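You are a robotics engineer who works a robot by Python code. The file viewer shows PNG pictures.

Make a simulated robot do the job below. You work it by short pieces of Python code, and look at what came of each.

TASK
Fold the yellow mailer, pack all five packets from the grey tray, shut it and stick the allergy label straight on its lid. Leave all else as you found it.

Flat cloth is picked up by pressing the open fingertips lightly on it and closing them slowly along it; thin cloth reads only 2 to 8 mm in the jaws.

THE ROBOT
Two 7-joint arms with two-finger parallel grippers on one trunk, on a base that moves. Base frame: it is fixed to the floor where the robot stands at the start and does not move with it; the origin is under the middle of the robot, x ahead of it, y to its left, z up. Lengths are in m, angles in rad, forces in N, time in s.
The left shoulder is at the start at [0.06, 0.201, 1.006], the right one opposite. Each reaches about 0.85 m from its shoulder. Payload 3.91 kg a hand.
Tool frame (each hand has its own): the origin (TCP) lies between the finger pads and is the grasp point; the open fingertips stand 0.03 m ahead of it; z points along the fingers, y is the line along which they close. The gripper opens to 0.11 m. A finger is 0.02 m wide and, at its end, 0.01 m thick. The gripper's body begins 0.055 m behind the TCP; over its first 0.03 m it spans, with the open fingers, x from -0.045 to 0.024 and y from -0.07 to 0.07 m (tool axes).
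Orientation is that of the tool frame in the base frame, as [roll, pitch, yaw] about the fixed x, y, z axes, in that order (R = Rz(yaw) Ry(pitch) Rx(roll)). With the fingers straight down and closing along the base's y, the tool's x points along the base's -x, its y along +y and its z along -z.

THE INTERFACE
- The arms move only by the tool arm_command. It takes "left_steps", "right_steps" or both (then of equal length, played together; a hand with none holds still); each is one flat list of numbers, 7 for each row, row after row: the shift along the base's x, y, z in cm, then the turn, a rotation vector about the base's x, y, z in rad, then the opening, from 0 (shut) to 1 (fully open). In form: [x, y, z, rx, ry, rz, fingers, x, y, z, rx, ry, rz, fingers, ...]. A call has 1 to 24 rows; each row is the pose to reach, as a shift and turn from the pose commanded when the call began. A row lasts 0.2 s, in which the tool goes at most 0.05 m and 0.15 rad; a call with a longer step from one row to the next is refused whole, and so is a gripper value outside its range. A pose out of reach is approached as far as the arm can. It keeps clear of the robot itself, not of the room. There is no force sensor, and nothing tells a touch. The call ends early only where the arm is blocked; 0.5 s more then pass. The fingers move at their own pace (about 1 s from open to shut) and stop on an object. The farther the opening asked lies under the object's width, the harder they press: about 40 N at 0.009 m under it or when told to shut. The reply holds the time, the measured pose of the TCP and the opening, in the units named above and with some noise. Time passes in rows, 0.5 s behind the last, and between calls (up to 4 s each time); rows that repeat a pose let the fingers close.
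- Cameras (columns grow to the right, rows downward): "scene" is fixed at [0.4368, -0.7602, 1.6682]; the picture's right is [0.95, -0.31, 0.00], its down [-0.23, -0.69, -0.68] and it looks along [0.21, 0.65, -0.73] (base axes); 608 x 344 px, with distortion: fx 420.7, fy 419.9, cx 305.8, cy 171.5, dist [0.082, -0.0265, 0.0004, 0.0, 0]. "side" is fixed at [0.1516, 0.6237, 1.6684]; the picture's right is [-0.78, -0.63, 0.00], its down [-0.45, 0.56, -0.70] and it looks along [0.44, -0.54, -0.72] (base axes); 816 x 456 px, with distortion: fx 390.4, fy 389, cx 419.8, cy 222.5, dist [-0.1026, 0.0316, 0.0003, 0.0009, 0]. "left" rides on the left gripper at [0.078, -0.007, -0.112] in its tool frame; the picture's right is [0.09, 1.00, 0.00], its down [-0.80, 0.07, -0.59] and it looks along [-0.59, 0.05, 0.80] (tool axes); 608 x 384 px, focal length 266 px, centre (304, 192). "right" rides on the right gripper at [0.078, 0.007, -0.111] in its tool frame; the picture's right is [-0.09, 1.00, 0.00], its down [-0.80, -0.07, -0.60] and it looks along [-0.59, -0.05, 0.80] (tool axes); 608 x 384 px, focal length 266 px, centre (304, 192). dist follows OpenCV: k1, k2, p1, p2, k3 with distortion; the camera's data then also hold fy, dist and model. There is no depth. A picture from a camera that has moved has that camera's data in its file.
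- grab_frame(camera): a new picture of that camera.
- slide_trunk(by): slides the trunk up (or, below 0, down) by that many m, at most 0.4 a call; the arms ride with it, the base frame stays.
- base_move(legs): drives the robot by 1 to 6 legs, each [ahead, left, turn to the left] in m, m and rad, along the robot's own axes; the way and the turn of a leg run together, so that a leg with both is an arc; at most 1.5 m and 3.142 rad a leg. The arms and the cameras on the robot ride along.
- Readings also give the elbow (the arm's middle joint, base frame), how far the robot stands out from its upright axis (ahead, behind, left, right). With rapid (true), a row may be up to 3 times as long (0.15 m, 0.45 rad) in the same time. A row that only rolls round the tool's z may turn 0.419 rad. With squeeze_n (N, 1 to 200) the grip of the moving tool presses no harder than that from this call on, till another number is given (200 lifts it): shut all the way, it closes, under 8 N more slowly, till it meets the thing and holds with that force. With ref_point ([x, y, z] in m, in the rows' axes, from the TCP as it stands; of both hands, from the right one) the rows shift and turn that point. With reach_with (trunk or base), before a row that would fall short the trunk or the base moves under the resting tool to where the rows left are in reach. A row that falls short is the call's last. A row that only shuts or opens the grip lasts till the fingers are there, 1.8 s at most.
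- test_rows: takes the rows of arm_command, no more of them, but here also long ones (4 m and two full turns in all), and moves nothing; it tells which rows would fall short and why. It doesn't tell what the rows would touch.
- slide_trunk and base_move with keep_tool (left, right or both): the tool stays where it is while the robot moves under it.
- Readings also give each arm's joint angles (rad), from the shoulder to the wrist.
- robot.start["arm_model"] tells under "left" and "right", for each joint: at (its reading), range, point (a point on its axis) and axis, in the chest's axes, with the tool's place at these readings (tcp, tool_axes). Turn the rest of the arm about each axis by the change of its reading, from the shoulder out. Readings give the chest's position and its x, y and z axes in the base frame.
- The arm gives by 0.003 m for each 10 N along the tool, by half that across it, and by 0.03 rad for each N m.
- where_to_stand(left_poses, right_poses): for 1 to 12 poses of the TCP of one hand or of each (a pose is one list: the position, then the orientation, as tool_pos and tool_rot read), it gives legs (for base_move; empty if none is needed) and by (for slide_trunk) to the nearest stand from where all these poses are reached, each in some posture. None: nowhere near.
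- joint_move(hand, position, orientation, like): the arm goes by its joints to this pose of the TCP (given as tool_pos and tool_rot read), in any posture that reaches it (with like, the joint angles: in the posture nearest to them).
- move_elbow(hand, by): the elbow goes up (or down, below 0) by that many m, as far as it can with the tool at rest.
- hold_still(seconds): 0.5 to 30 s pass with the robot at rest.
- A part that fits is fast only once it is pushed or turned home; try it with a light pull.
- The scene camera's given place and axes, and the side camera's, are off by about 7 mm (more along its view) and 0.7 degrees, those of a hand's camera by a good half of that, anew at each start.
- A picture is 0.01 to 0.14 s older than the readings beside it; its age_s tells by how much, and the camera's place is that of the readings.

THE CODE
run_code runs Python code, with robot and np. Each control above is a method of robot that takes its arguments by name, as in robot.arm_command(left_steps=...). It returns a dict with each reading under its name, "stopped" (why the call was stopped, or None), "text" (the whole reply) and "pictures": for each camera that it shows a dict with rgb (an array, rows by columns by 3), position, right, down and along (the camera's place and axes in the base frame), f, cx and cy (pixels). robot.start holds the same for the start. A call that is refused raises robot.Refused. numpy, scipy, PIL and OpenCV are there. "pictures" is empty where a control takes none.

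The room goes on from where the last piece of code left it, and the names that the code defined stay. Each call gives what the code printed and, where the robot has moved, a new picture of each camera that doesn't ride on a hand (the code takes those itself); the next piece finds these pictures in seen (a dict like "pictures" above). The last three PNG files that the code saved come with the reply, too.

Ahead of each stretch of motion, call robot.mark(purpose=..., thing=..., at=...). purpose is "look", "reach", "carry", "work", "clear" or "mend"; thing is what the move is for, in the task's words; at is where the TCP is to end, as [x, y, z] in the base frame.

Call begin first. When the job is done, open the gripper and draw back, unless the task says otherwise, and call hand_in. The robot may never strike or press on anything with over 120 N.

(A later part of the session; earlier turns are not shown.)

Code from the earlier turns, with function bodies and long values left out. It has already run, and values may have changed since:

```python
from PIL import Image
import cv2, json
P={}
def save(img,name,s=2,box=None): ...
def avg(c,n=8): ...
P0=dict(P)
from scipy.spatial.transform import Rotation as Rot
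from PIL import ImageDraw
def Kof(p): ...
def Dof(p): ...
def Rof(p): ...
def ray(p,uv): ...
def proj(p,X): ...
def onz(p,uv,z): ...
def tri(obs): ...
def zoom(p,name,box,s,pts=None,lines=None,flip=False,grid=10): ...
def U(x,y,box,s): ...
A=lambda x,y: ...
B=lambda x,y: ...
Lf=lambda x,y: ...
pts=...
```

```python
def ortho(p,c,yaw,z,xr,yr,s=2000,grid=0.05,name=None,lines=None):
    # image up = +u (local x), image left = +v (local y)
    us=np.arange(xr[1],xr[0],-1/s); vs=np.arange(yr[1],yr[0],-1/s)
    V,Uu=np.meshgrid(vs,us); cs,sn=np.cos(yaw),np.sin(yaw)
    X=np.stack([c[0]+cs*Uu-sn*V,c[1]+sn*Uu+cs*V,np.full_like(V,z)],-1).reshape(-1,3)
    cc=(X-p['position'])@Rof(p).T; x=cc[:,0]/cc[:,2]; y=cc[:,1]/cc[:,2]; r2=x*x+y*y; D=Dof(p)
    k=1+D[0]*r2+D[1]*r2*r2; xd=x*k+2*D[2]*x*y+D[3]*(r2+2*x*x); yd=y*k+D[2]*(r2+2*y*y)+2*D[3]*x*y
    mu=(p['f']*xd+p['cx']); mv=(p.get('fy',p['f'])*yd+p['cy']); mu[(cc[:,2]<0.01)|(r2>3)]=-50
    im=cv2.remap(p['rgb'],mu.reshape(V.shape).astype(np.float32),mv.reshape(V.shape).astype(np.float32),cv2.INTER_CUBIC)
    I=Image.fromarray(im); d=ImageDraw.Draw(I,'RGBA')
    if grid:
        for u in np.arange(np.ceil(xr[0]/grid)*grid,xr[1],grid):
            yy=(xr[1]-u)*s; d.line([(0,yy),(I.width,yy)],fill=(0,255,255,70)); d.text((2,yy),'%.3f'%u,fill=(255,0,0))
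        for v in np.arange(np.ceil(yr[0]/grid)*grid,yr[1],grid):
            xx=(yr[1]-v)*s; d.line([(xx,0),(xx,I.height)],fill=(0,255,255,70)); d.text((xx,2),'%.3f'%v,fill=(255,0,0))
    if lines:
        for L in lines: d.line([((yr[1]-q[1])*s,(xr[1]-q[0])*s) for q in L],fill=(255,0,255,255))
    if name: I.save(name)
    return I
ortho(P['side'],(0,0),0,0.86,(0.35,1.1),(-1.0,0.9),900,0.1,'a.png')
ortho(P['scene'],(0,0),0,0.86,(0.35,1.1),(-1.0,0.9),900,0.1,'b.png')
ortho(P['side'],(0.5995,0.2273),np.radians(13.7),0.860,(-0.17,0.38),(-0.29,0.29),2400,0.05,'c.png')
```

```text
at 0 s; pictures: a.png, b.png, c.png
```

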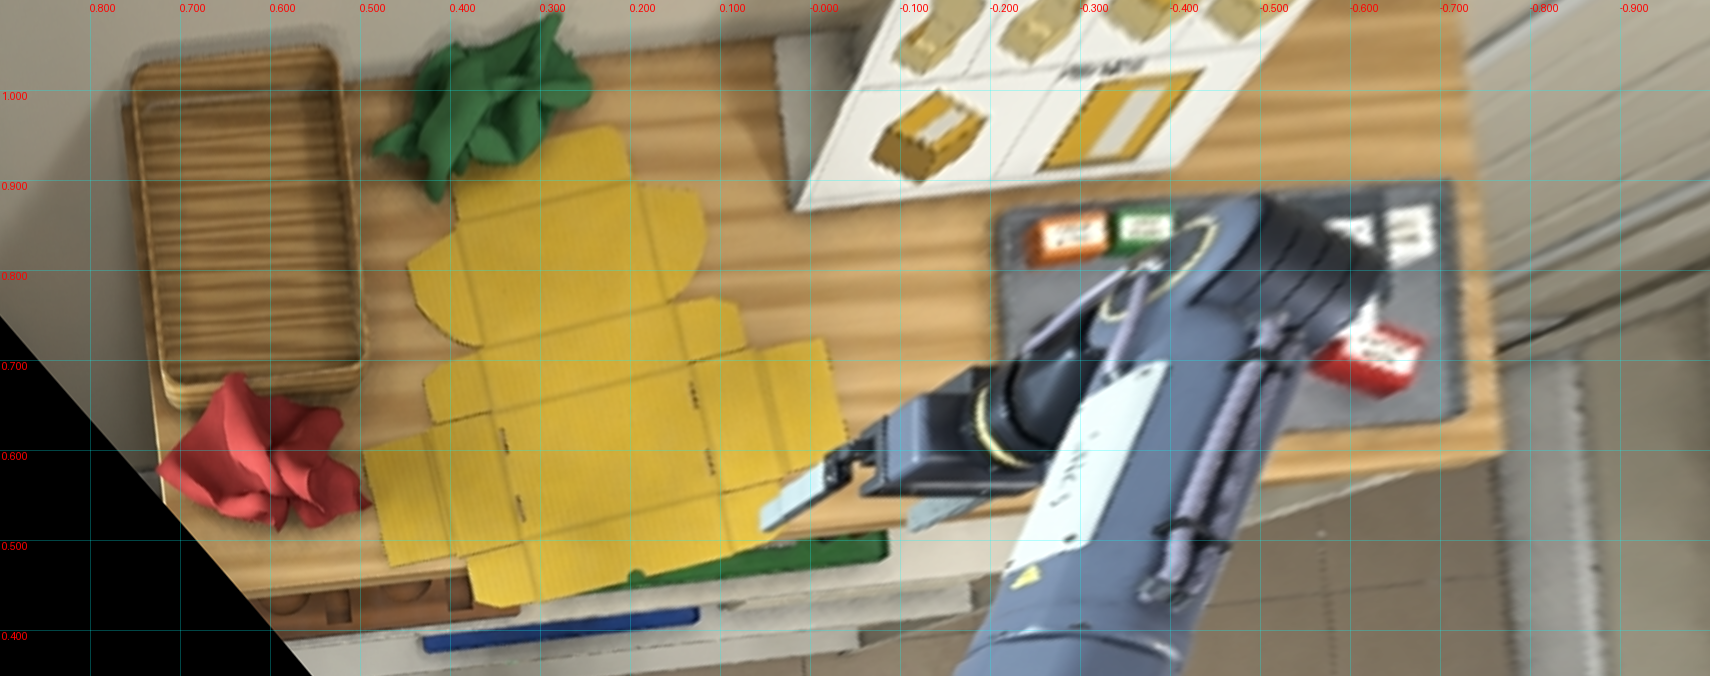

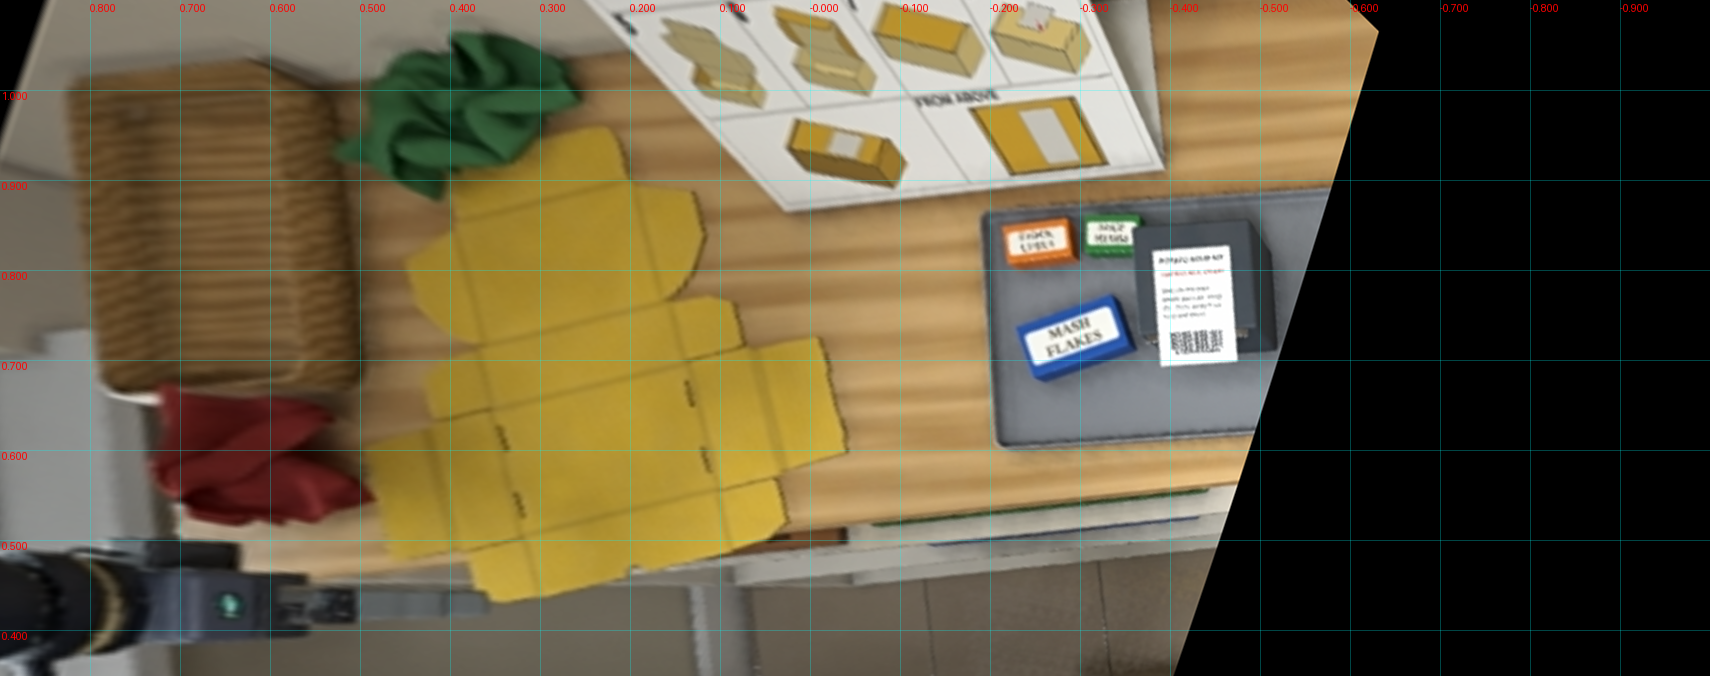

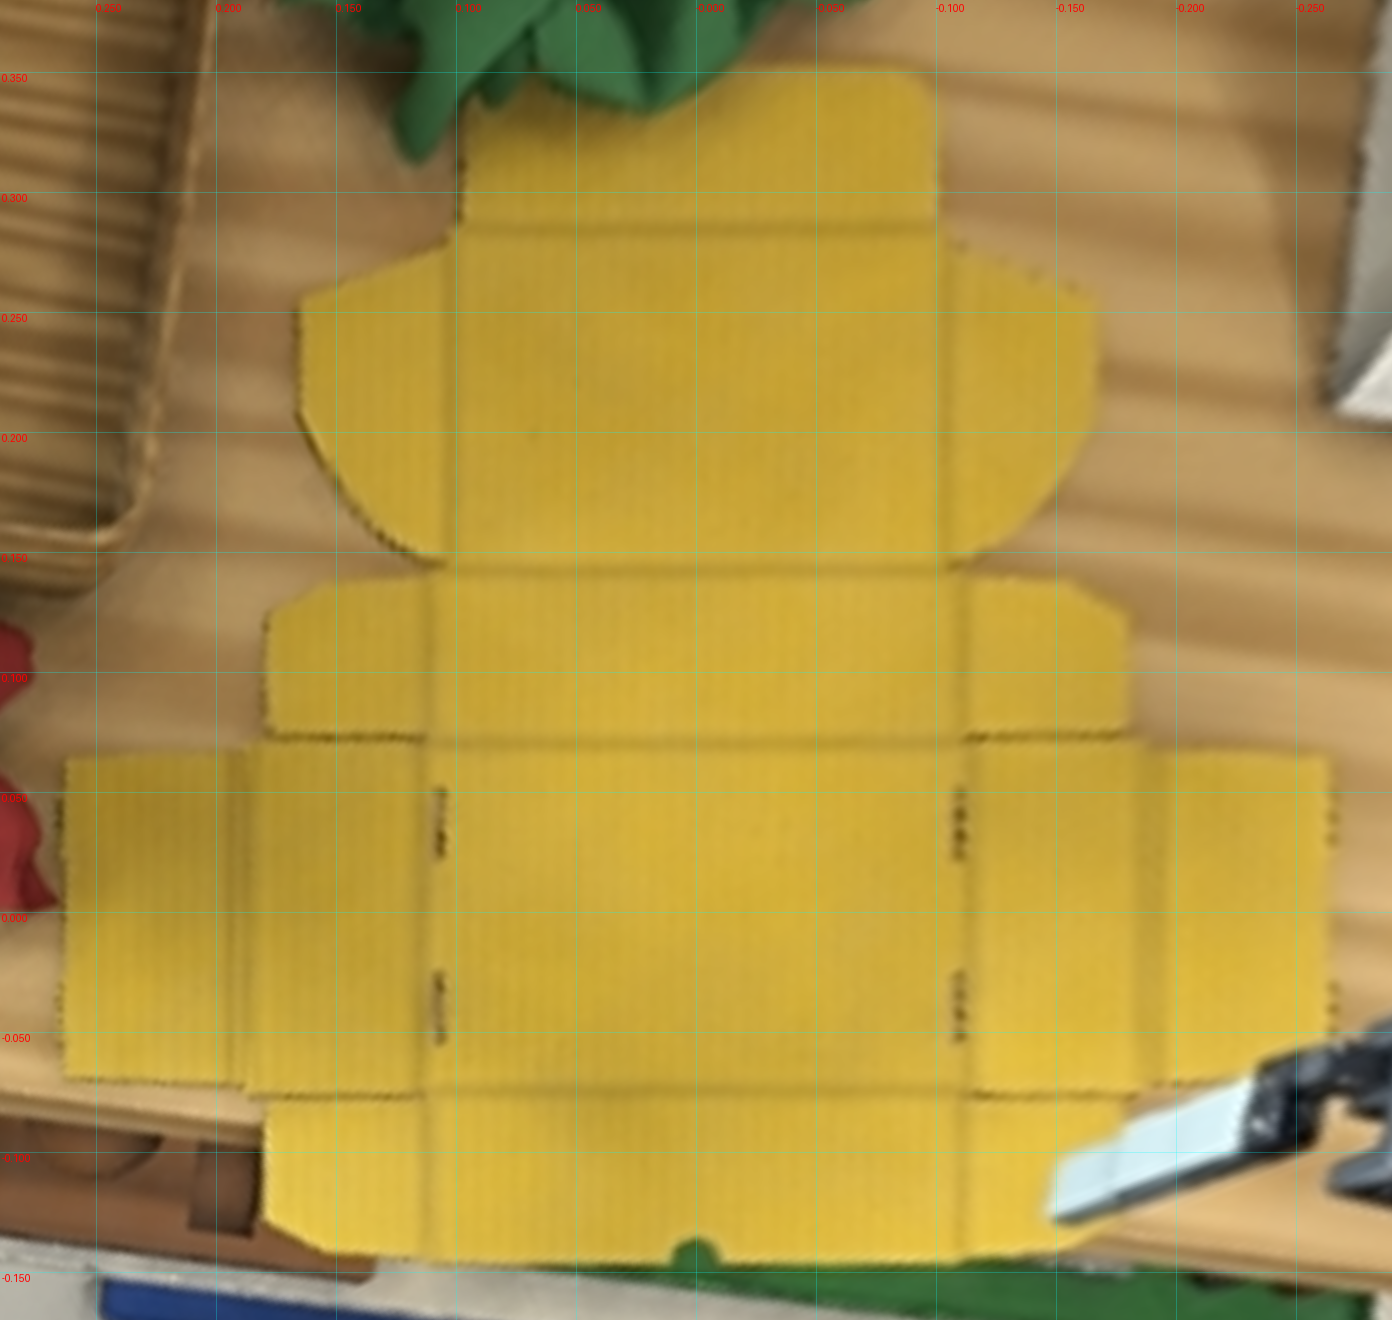

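```python
P['right']=avg('right'); P0['right']=P['right']
zoom(P['scene'],'a.png',(110,0,220,110),10)
zoom(P['side'],'b.png',(400,80,570,270),7)
zoom(P['scene'],'c.png',(290,185,520,344),6)
r=robot.grab_frame(camera='left'); print(r['text'])
```

```text
taken
at 0 s; pictures: a.png, b.png, c.png
```

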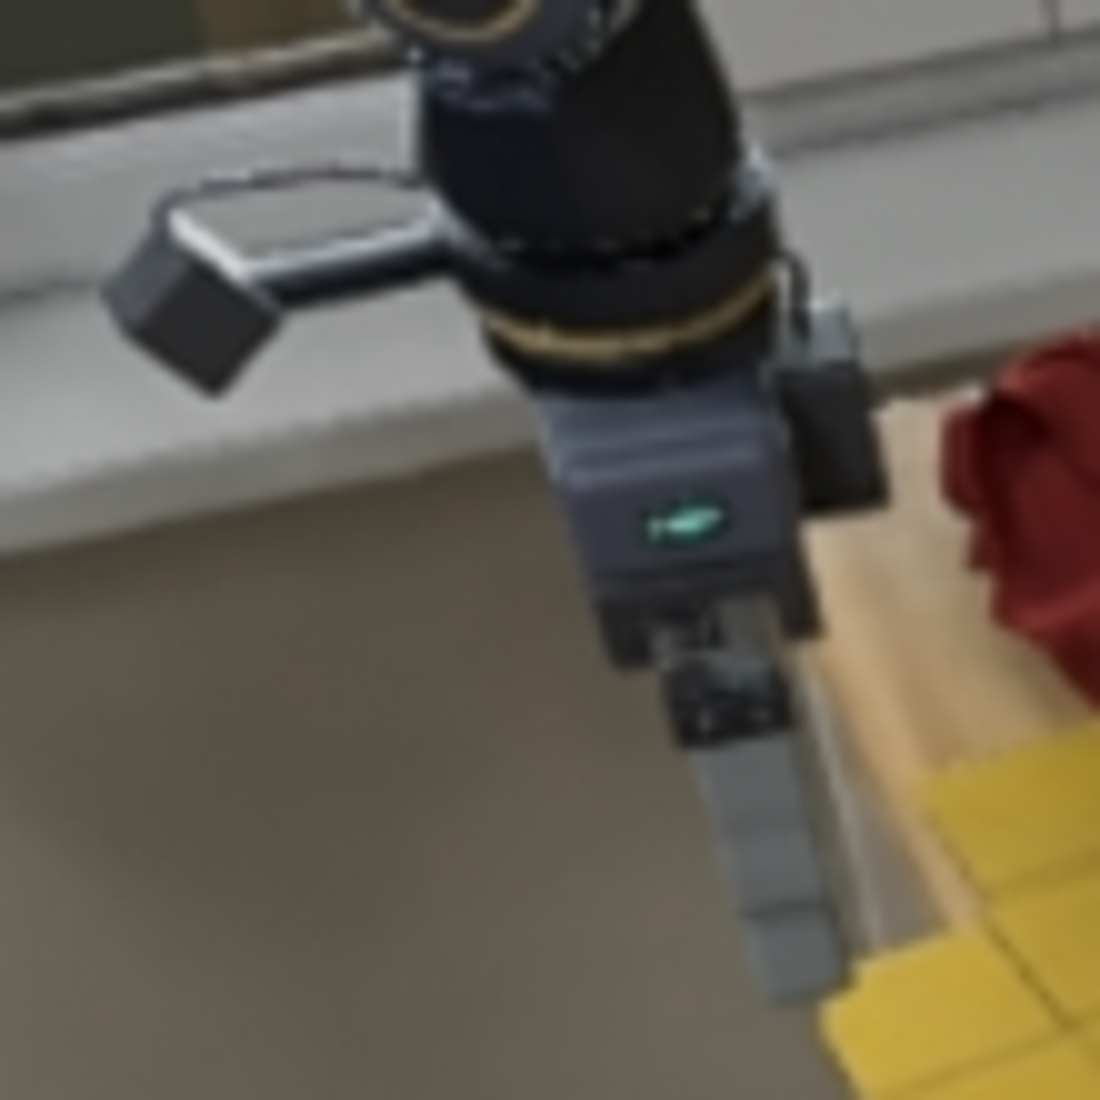

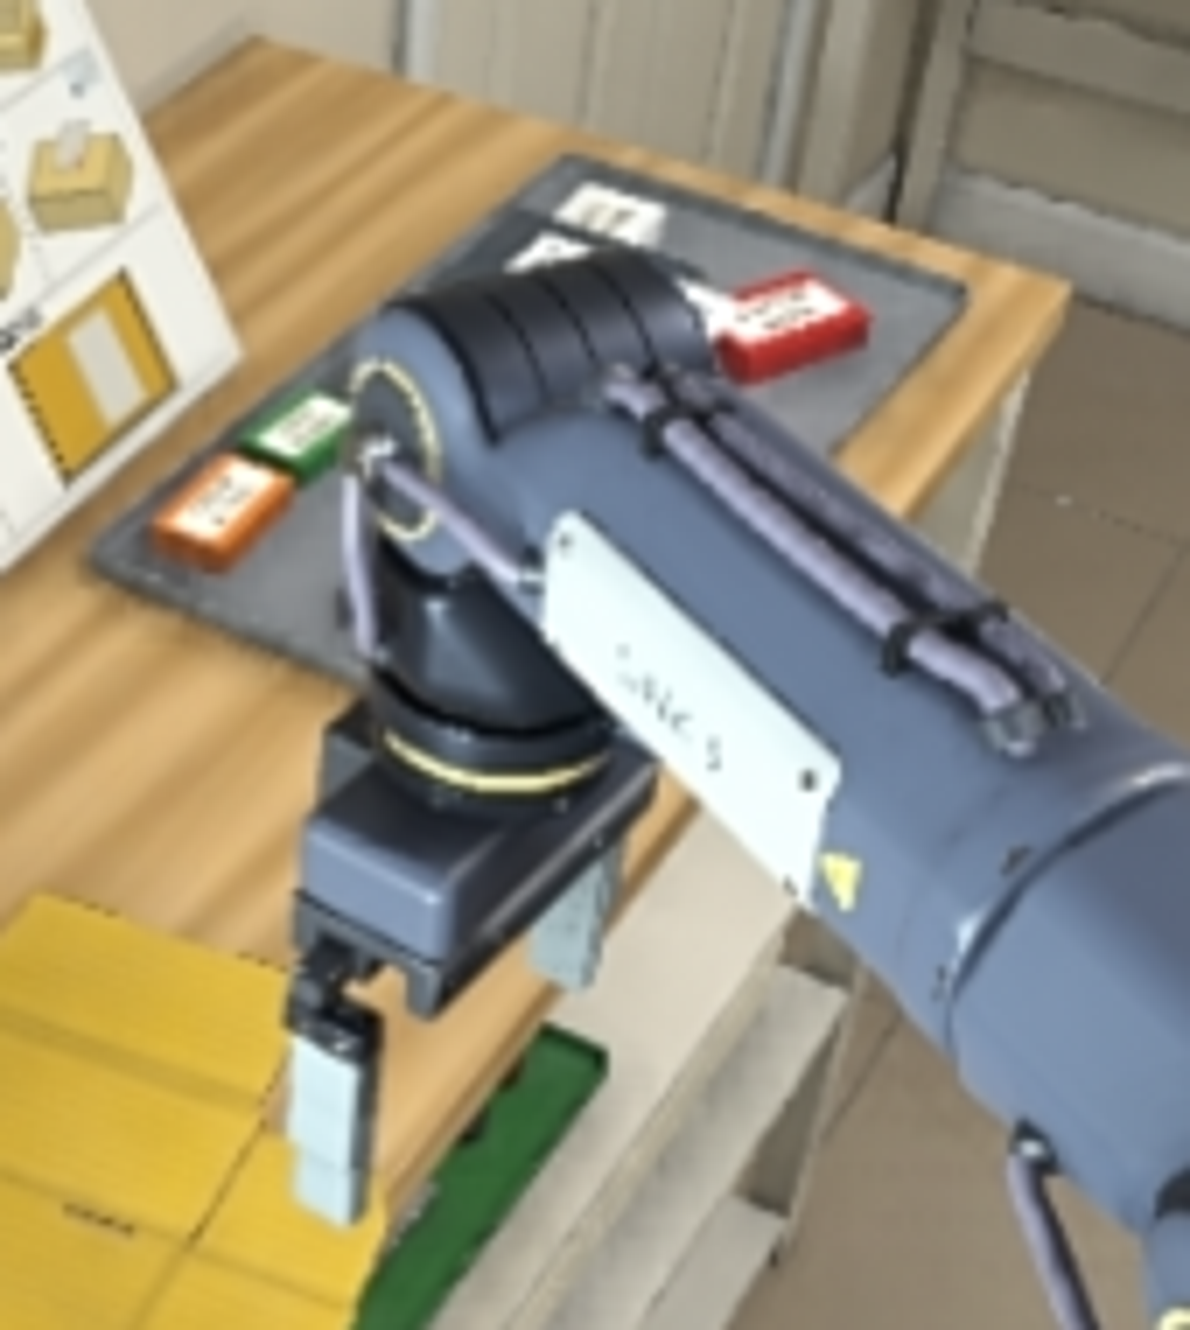

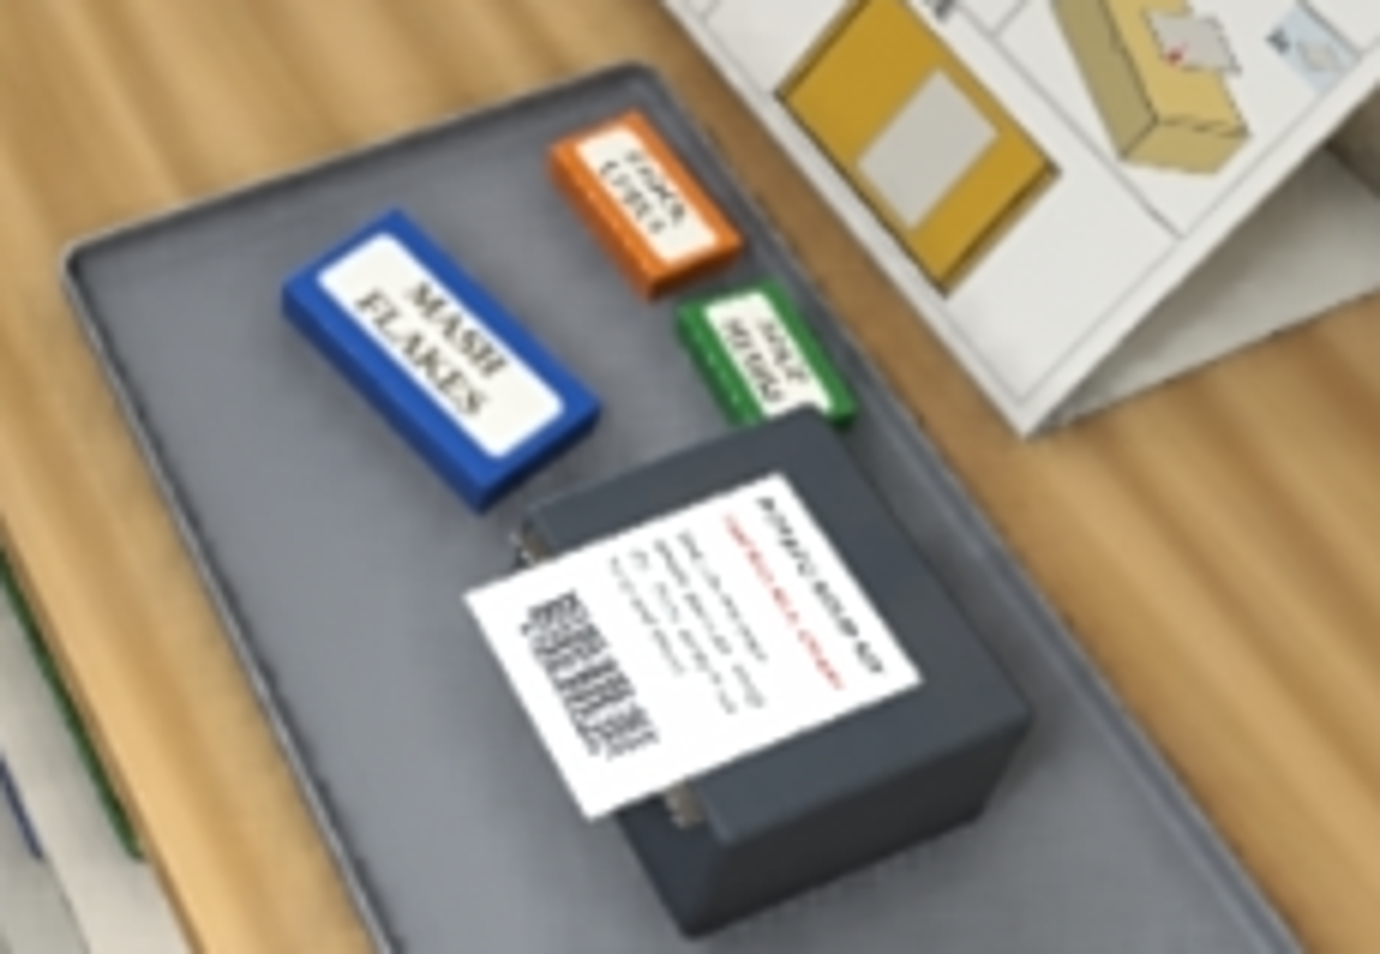

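```python
S=robot.hold_still if False else None
def rpyR(r): return Rot.from_euler('xyz',r).as_matrix()
st=robot.start
def planeview(p,o,e1,e2,r1,r2,s,name=None,grid=0.01):
    # image right = e1, image up = e2
    a=np.arange(r1[0],r1[1],1/s); b=np.arange(r2[1],r2[0],-1/s); Aa,Bb=np.meshgrid(a,b)
    X=(np.array(o)+Aa[...,None]*np.array(e1)+Bb[...,None]*np.array(e2)).reshape(-1,3)
    cc=(X-p['position'])@Rof(p).T; x=cc[:,0]/cc[:,2]; y=cc[:,1]/cc[:,2]; r2_=x*x+y*y; D=Dof(p)
    k=1+D[0]*r2_+D[1]*r2_*r2_; xd=x*k+2*D[2]*x*y+D[3]*(r2_+2*x*x); yd=y*k+D[2]*(r2_+2*y*y)+2*D[3]*x*y
    mu=(p['f']*xd+p['cx']); mv=(p.get('fy',p['f'])*yd+p['cy']); mu[(cc[:,2]<0.005)|(r2_>3)]=-50
    im=cv2.remap(p['rgb'],mu.reshape(Aa.shape).astype(np.float32),mv.reshape(Aa.shape).astype(np.float32),cv2.INTER_CUBIC)
    I=Image.fromarray(im); d=ImageDraw.Draw(I,'RGBA')
    if grid:
        for u in np.arange(np.ceil(r1[0]/grid)*grid,r1[1],grid):
            xx=(u-r1[0])*s; d.line([(xx,0),(xx,I.height)],fill=(0,255,255,80)); d.text((xx+2,2),'%.0f'%(u*1000),fill=(255,0,0))
        for v in np.arange(np.ceil(r2[0]/grid)*grid,r2[1],grid):
            yy=(r2[1]-v)*s; d.line([(0,yy),(I.width,yy)],fill=(0,255,255,80)); d.text((2,yy+2),'%.0f'%(v*1000),fill=(255,0,0))
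    if name: I.save(name)
    return I
for h,n in (('left','a.png'),('right','b.png')):
    R=rpyR(st[h+'_tool_rot']); t=np.array(st[h+'_tool_pos'])
    print(R.T@(P[h]['position']-t), (R.T@Rof(P[h]).T).T)
    planeview(P[h],t+R[:,0]*0.01,R[:,1],R[:,2],(-0.1,0.1),(-0.06,0.05),8000,n)
planeview(P['right'],t+R[:,0]*0.024,R[:,1],R[:,2],(-0.1,0.1),(-0.11,0.0),8000,'c.png')
```

```text
[ 0.07829566 -0.00741313 -0.11259563] [[ 0.08879033  0.99604667 -0.00179031]
 [-0.8015582   0.07042319 -0.59374184]
 [-0.59126825  0.05422733  0.804668  ]]
[ 0.07841904  0.00638036 -0.11134719] [[-0.08838915  0.99604721 -0.00126709]
 [-0.80066978 -0.07182774 -0.59476006]
 [-0.59257807 -0.05157386  0.80384716]]
at 0 s; pictures: a.png, b.png, c.png
```

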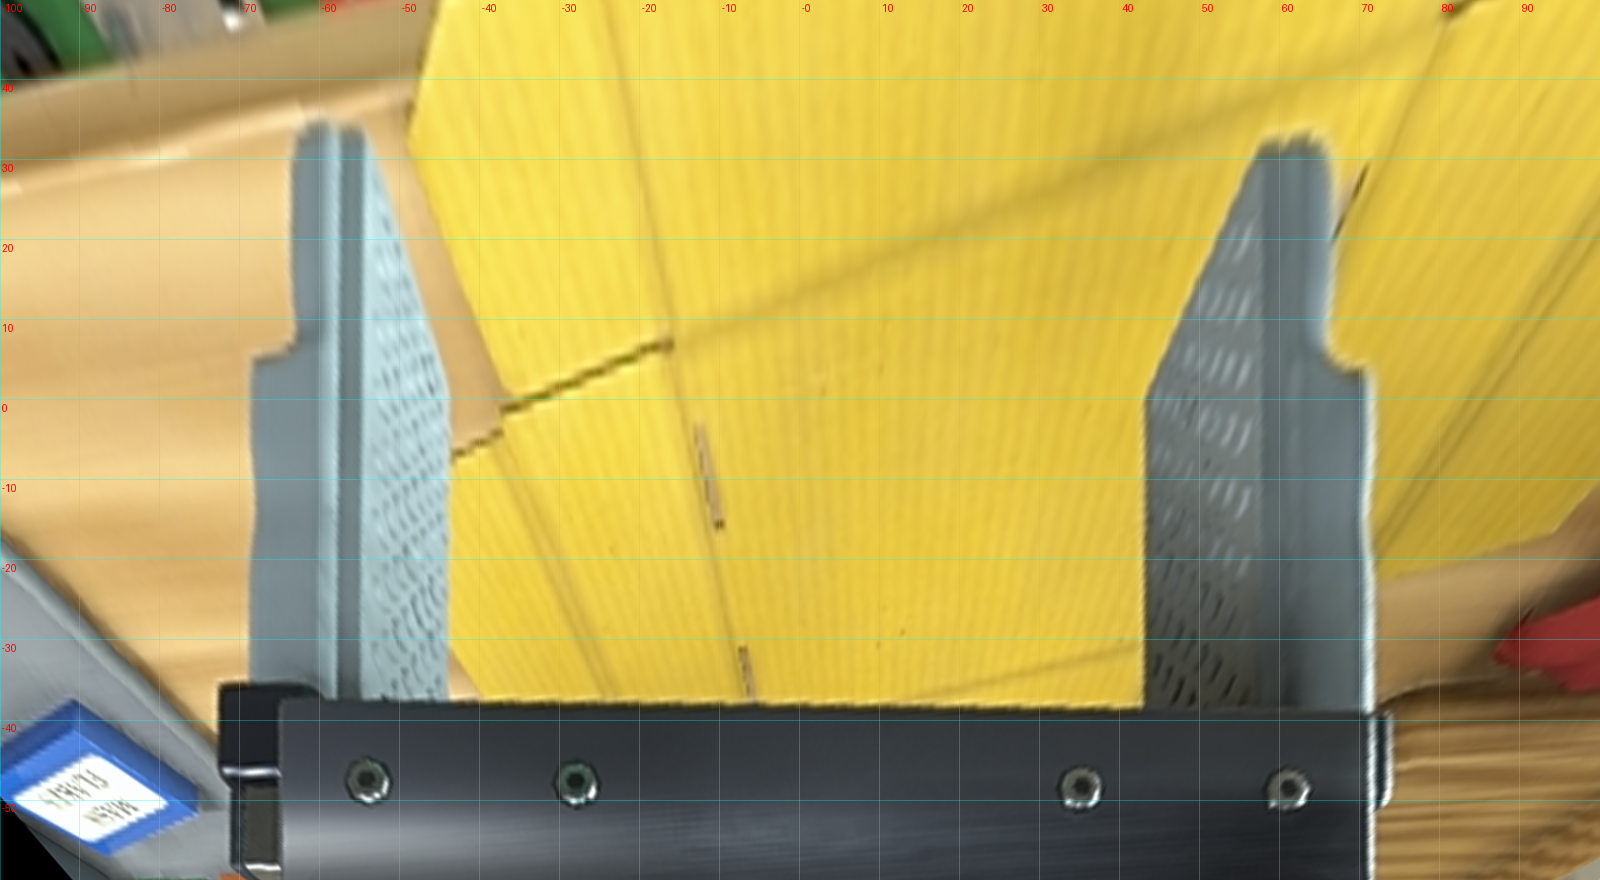

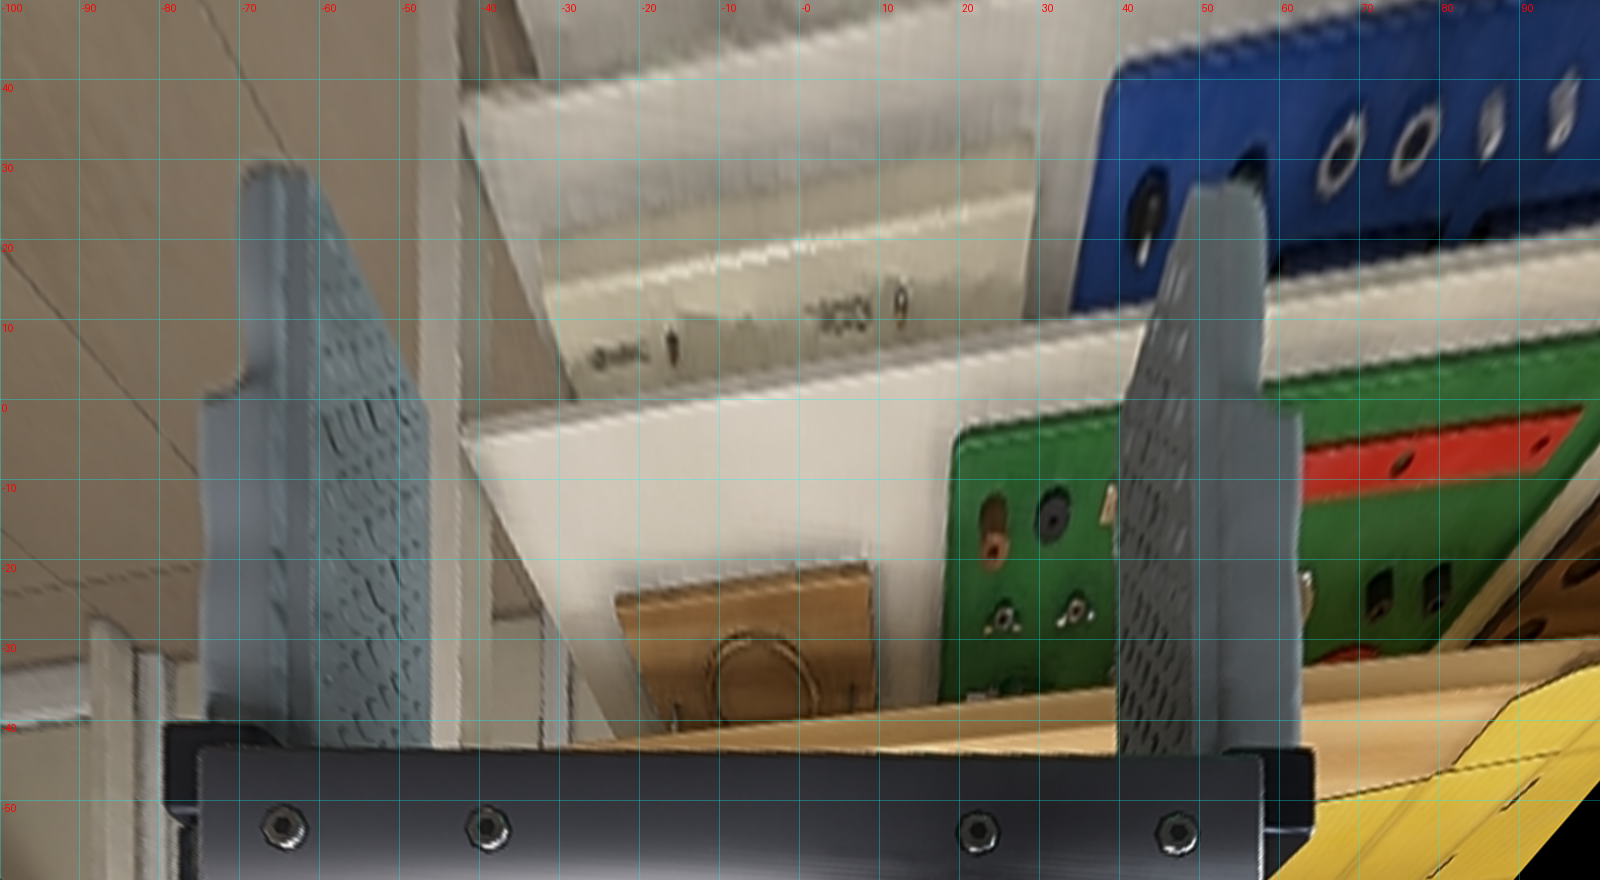

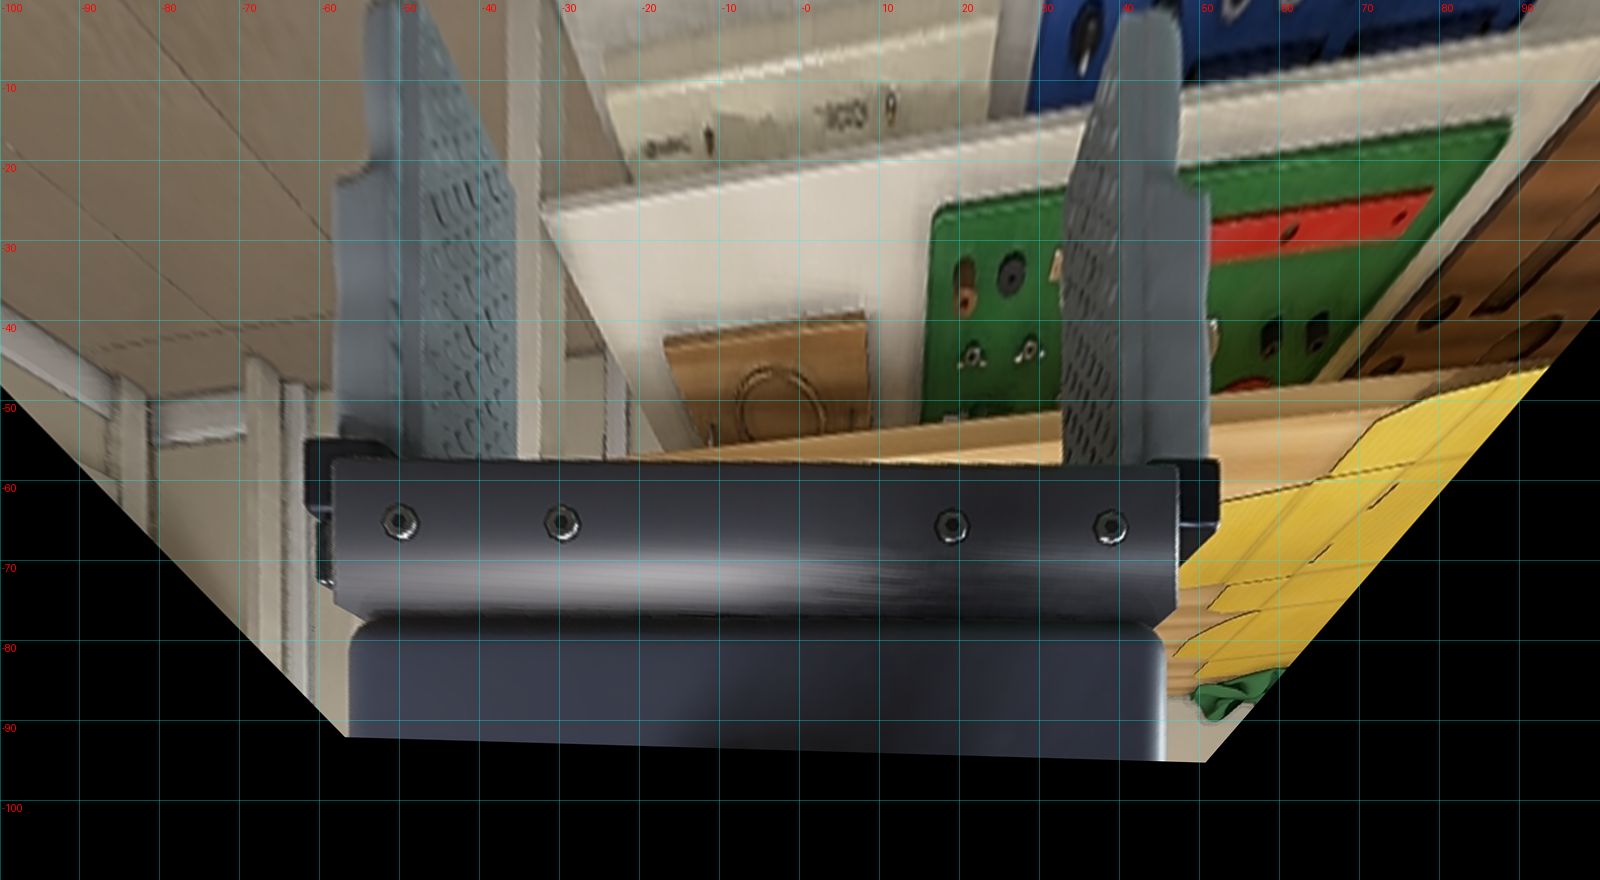

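```python
def montage(items,name,s=10,w=40,cols=4):
    # items: (pic,(u,v),label)
    rows=(len(items)+cols-1)//cols; W=w*s
    M=Image.new('RGB',(cols*W,rows*W))
    for i,(p,uv,lab) in enumerate(items):
        x0=int(round(uv[0]))-w//2; y0=int(round(uv[1]))-w//2
        im=Image.fromarray(p['rgb']).crop((x0,y0,x0+w,y0+w)).resize((W,W),Image.BICUBIC); d=ImageDraw.Draw(im)
        cx=(uv[0]+.5-x0)*s; cy=(uv[1]+.5-y0)*s
        for a,b in (((-14,0),(-4,0)),((4,0),(14,0)),((0,-14),(0,-4)),((0,4),(0,14))): d.line([(cx+a[0],cy+a[1]),(cx+b[0],cy+b[1])],fill=(255,0,255))
        d.text((3,3),'%s (%.1f,%.1f)'%(lab,uv[0],uv[1]),fill=(255,0,0)); d.rectangle([0,0,W-1,W-1],outline=(255,255,255))
        M.paste(im,((i%cols)*W,(i//cols)*W))
    M.save(name)
zoom(P['left'],'a.png',(120,115,250,235),9)
zoom(P['left'],'b.png',(375,130,505,250),9)
zoom(P['right'],'c.png',(110,130,480,280),4.5)
```

```text
at 0 s; pictures: a.png, b.png, c.png
```

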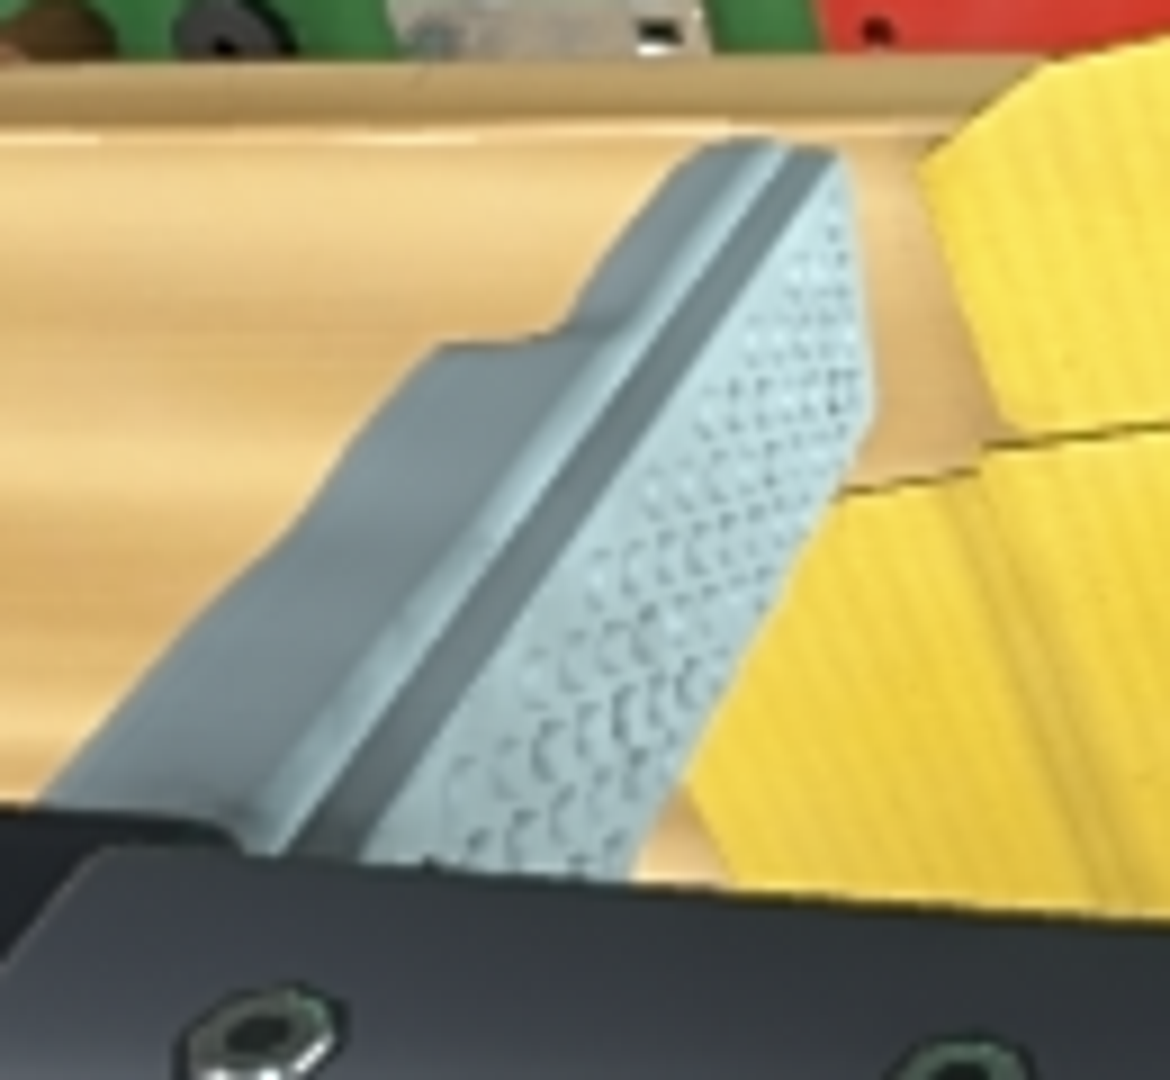

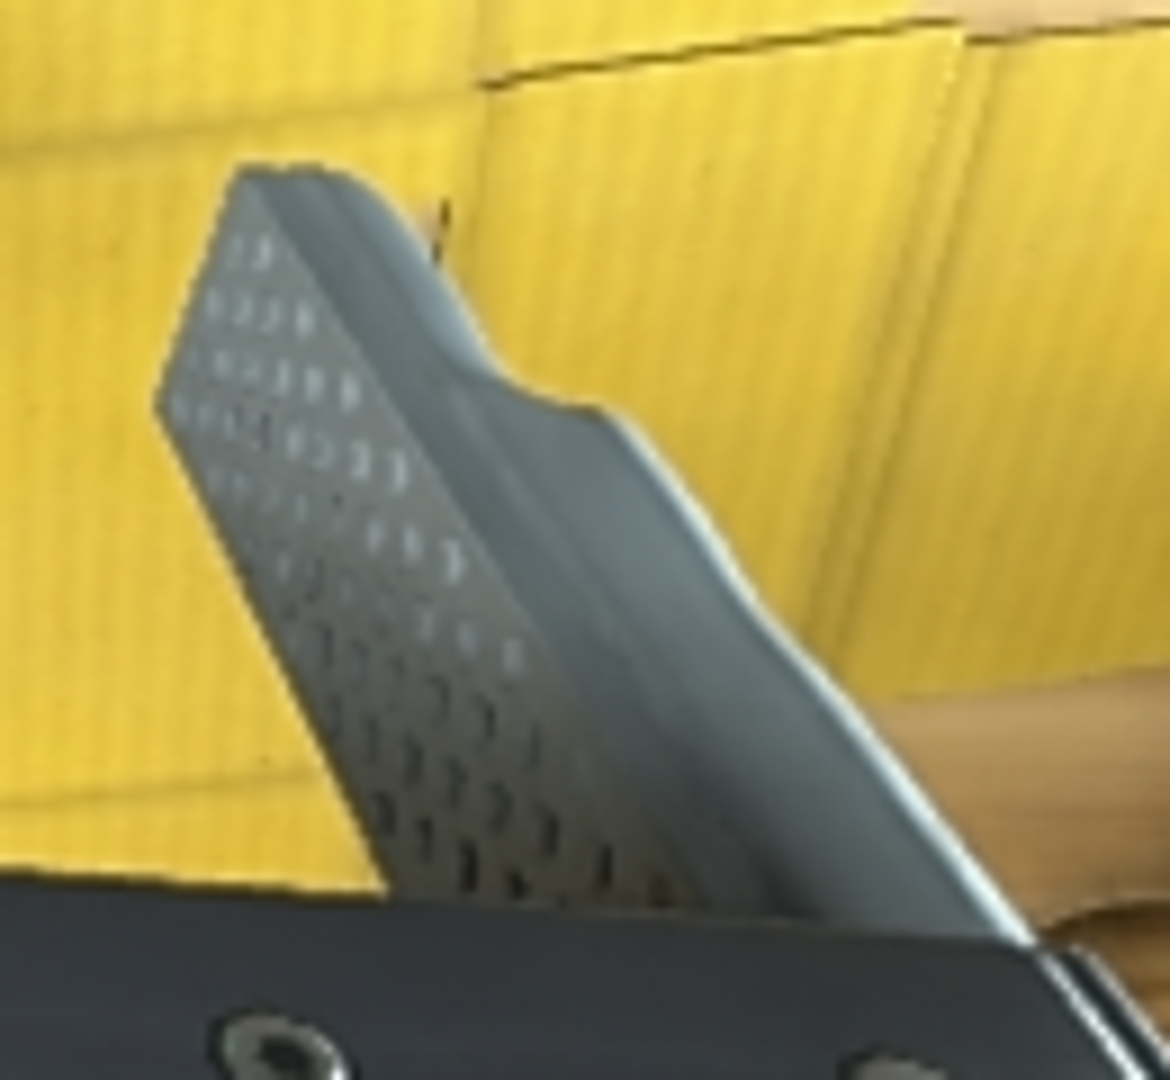

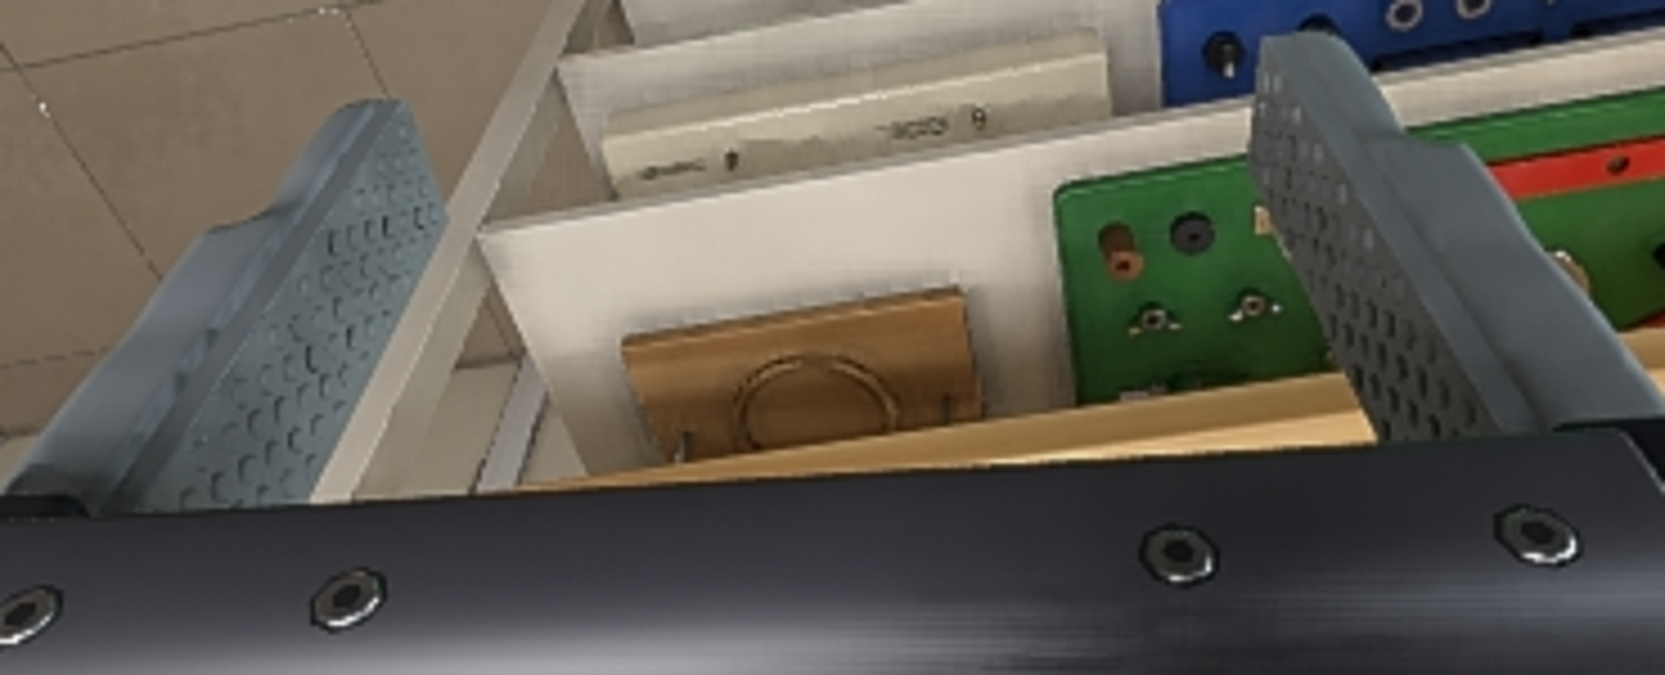

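```python
from scipy.optimize import least_squares
la=lambda x,y:U(x,y,(120,115),9); lb=lambda x,y:U(x,y,(375,130),9); rc=lambda x,y:U(x,y,(110,130),4.5)
G={'left':dict(nn=la(838,152),nf=la(875,418),pn=lb(238,170),pf=lb(157,405),ln=[(1,-1,la(358,860)),(-1,-1,la(632,878)),(-1,1,lb(390,892)),(1,1,lb(530,630))],
   sc=[Lf(1147,382),Lf(953,369),Lf(503,339),Lf(327,327)]),
   'right':dict(nn=rc(404,101),nf=rc(447,218),pn=rc(1262,40),pf=rc(1250,165),ln=[(1,-1,rc(117,512)),(-1,-1,rc(311,502)),(-1,1,rc(1378,442)),(1,1,rc(1500,430))],
   sc=[rc(22,615),rc(347,598),rc(1179,552),rc(1536,534)])}
# nominal hand cams in tool frame
def orth(M):
    u,s,vt=np.linalg.svd(M); return u@vt
NOM={'left':(np.array([0.0782,-0.0070,-0.1120]),orth(np.array([[0.0885,0.9961,0.0],[-0.8011,0.0711,-0.5942],[-0.5919,0.0526,0.8043]]))),
     'right':(np.array([0.0782,0.0070,-0.1115]),orth(np.array([[-0.0885,0.9961,0.0],[-0.8011,-0.0711,-0.5942],[-0.5919,-0.0526,0.8043]])))}
rs=[robot.grab_frame(camera='left') for i in range(3)]
print(rs[0].keys())
for r in rs: print(r['pictures']['left']['position'],r['pictures']['left']['along'],r.get('left_tool_pos'))
zoom(P['right'],'a.png',(490,170,608,330),8)
zoom(P['left'],'b.png',(200,70,560,240),4.5)
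```

```text
dict_keys(['stopped', 'text', 'taken', 'pictures'])
[0.3459 0.1297 1.2097] [ 0.5913  0.0534 -0.8047] None
[0.3459 0.1297 1.2097] [ 0.5913  0.0534 -0.8047] None
[0.3459 0.1297 1.2097] [ 0.5913  0.0534 -0.8047] None
at 0 s; pictures: a.png, b.png
```

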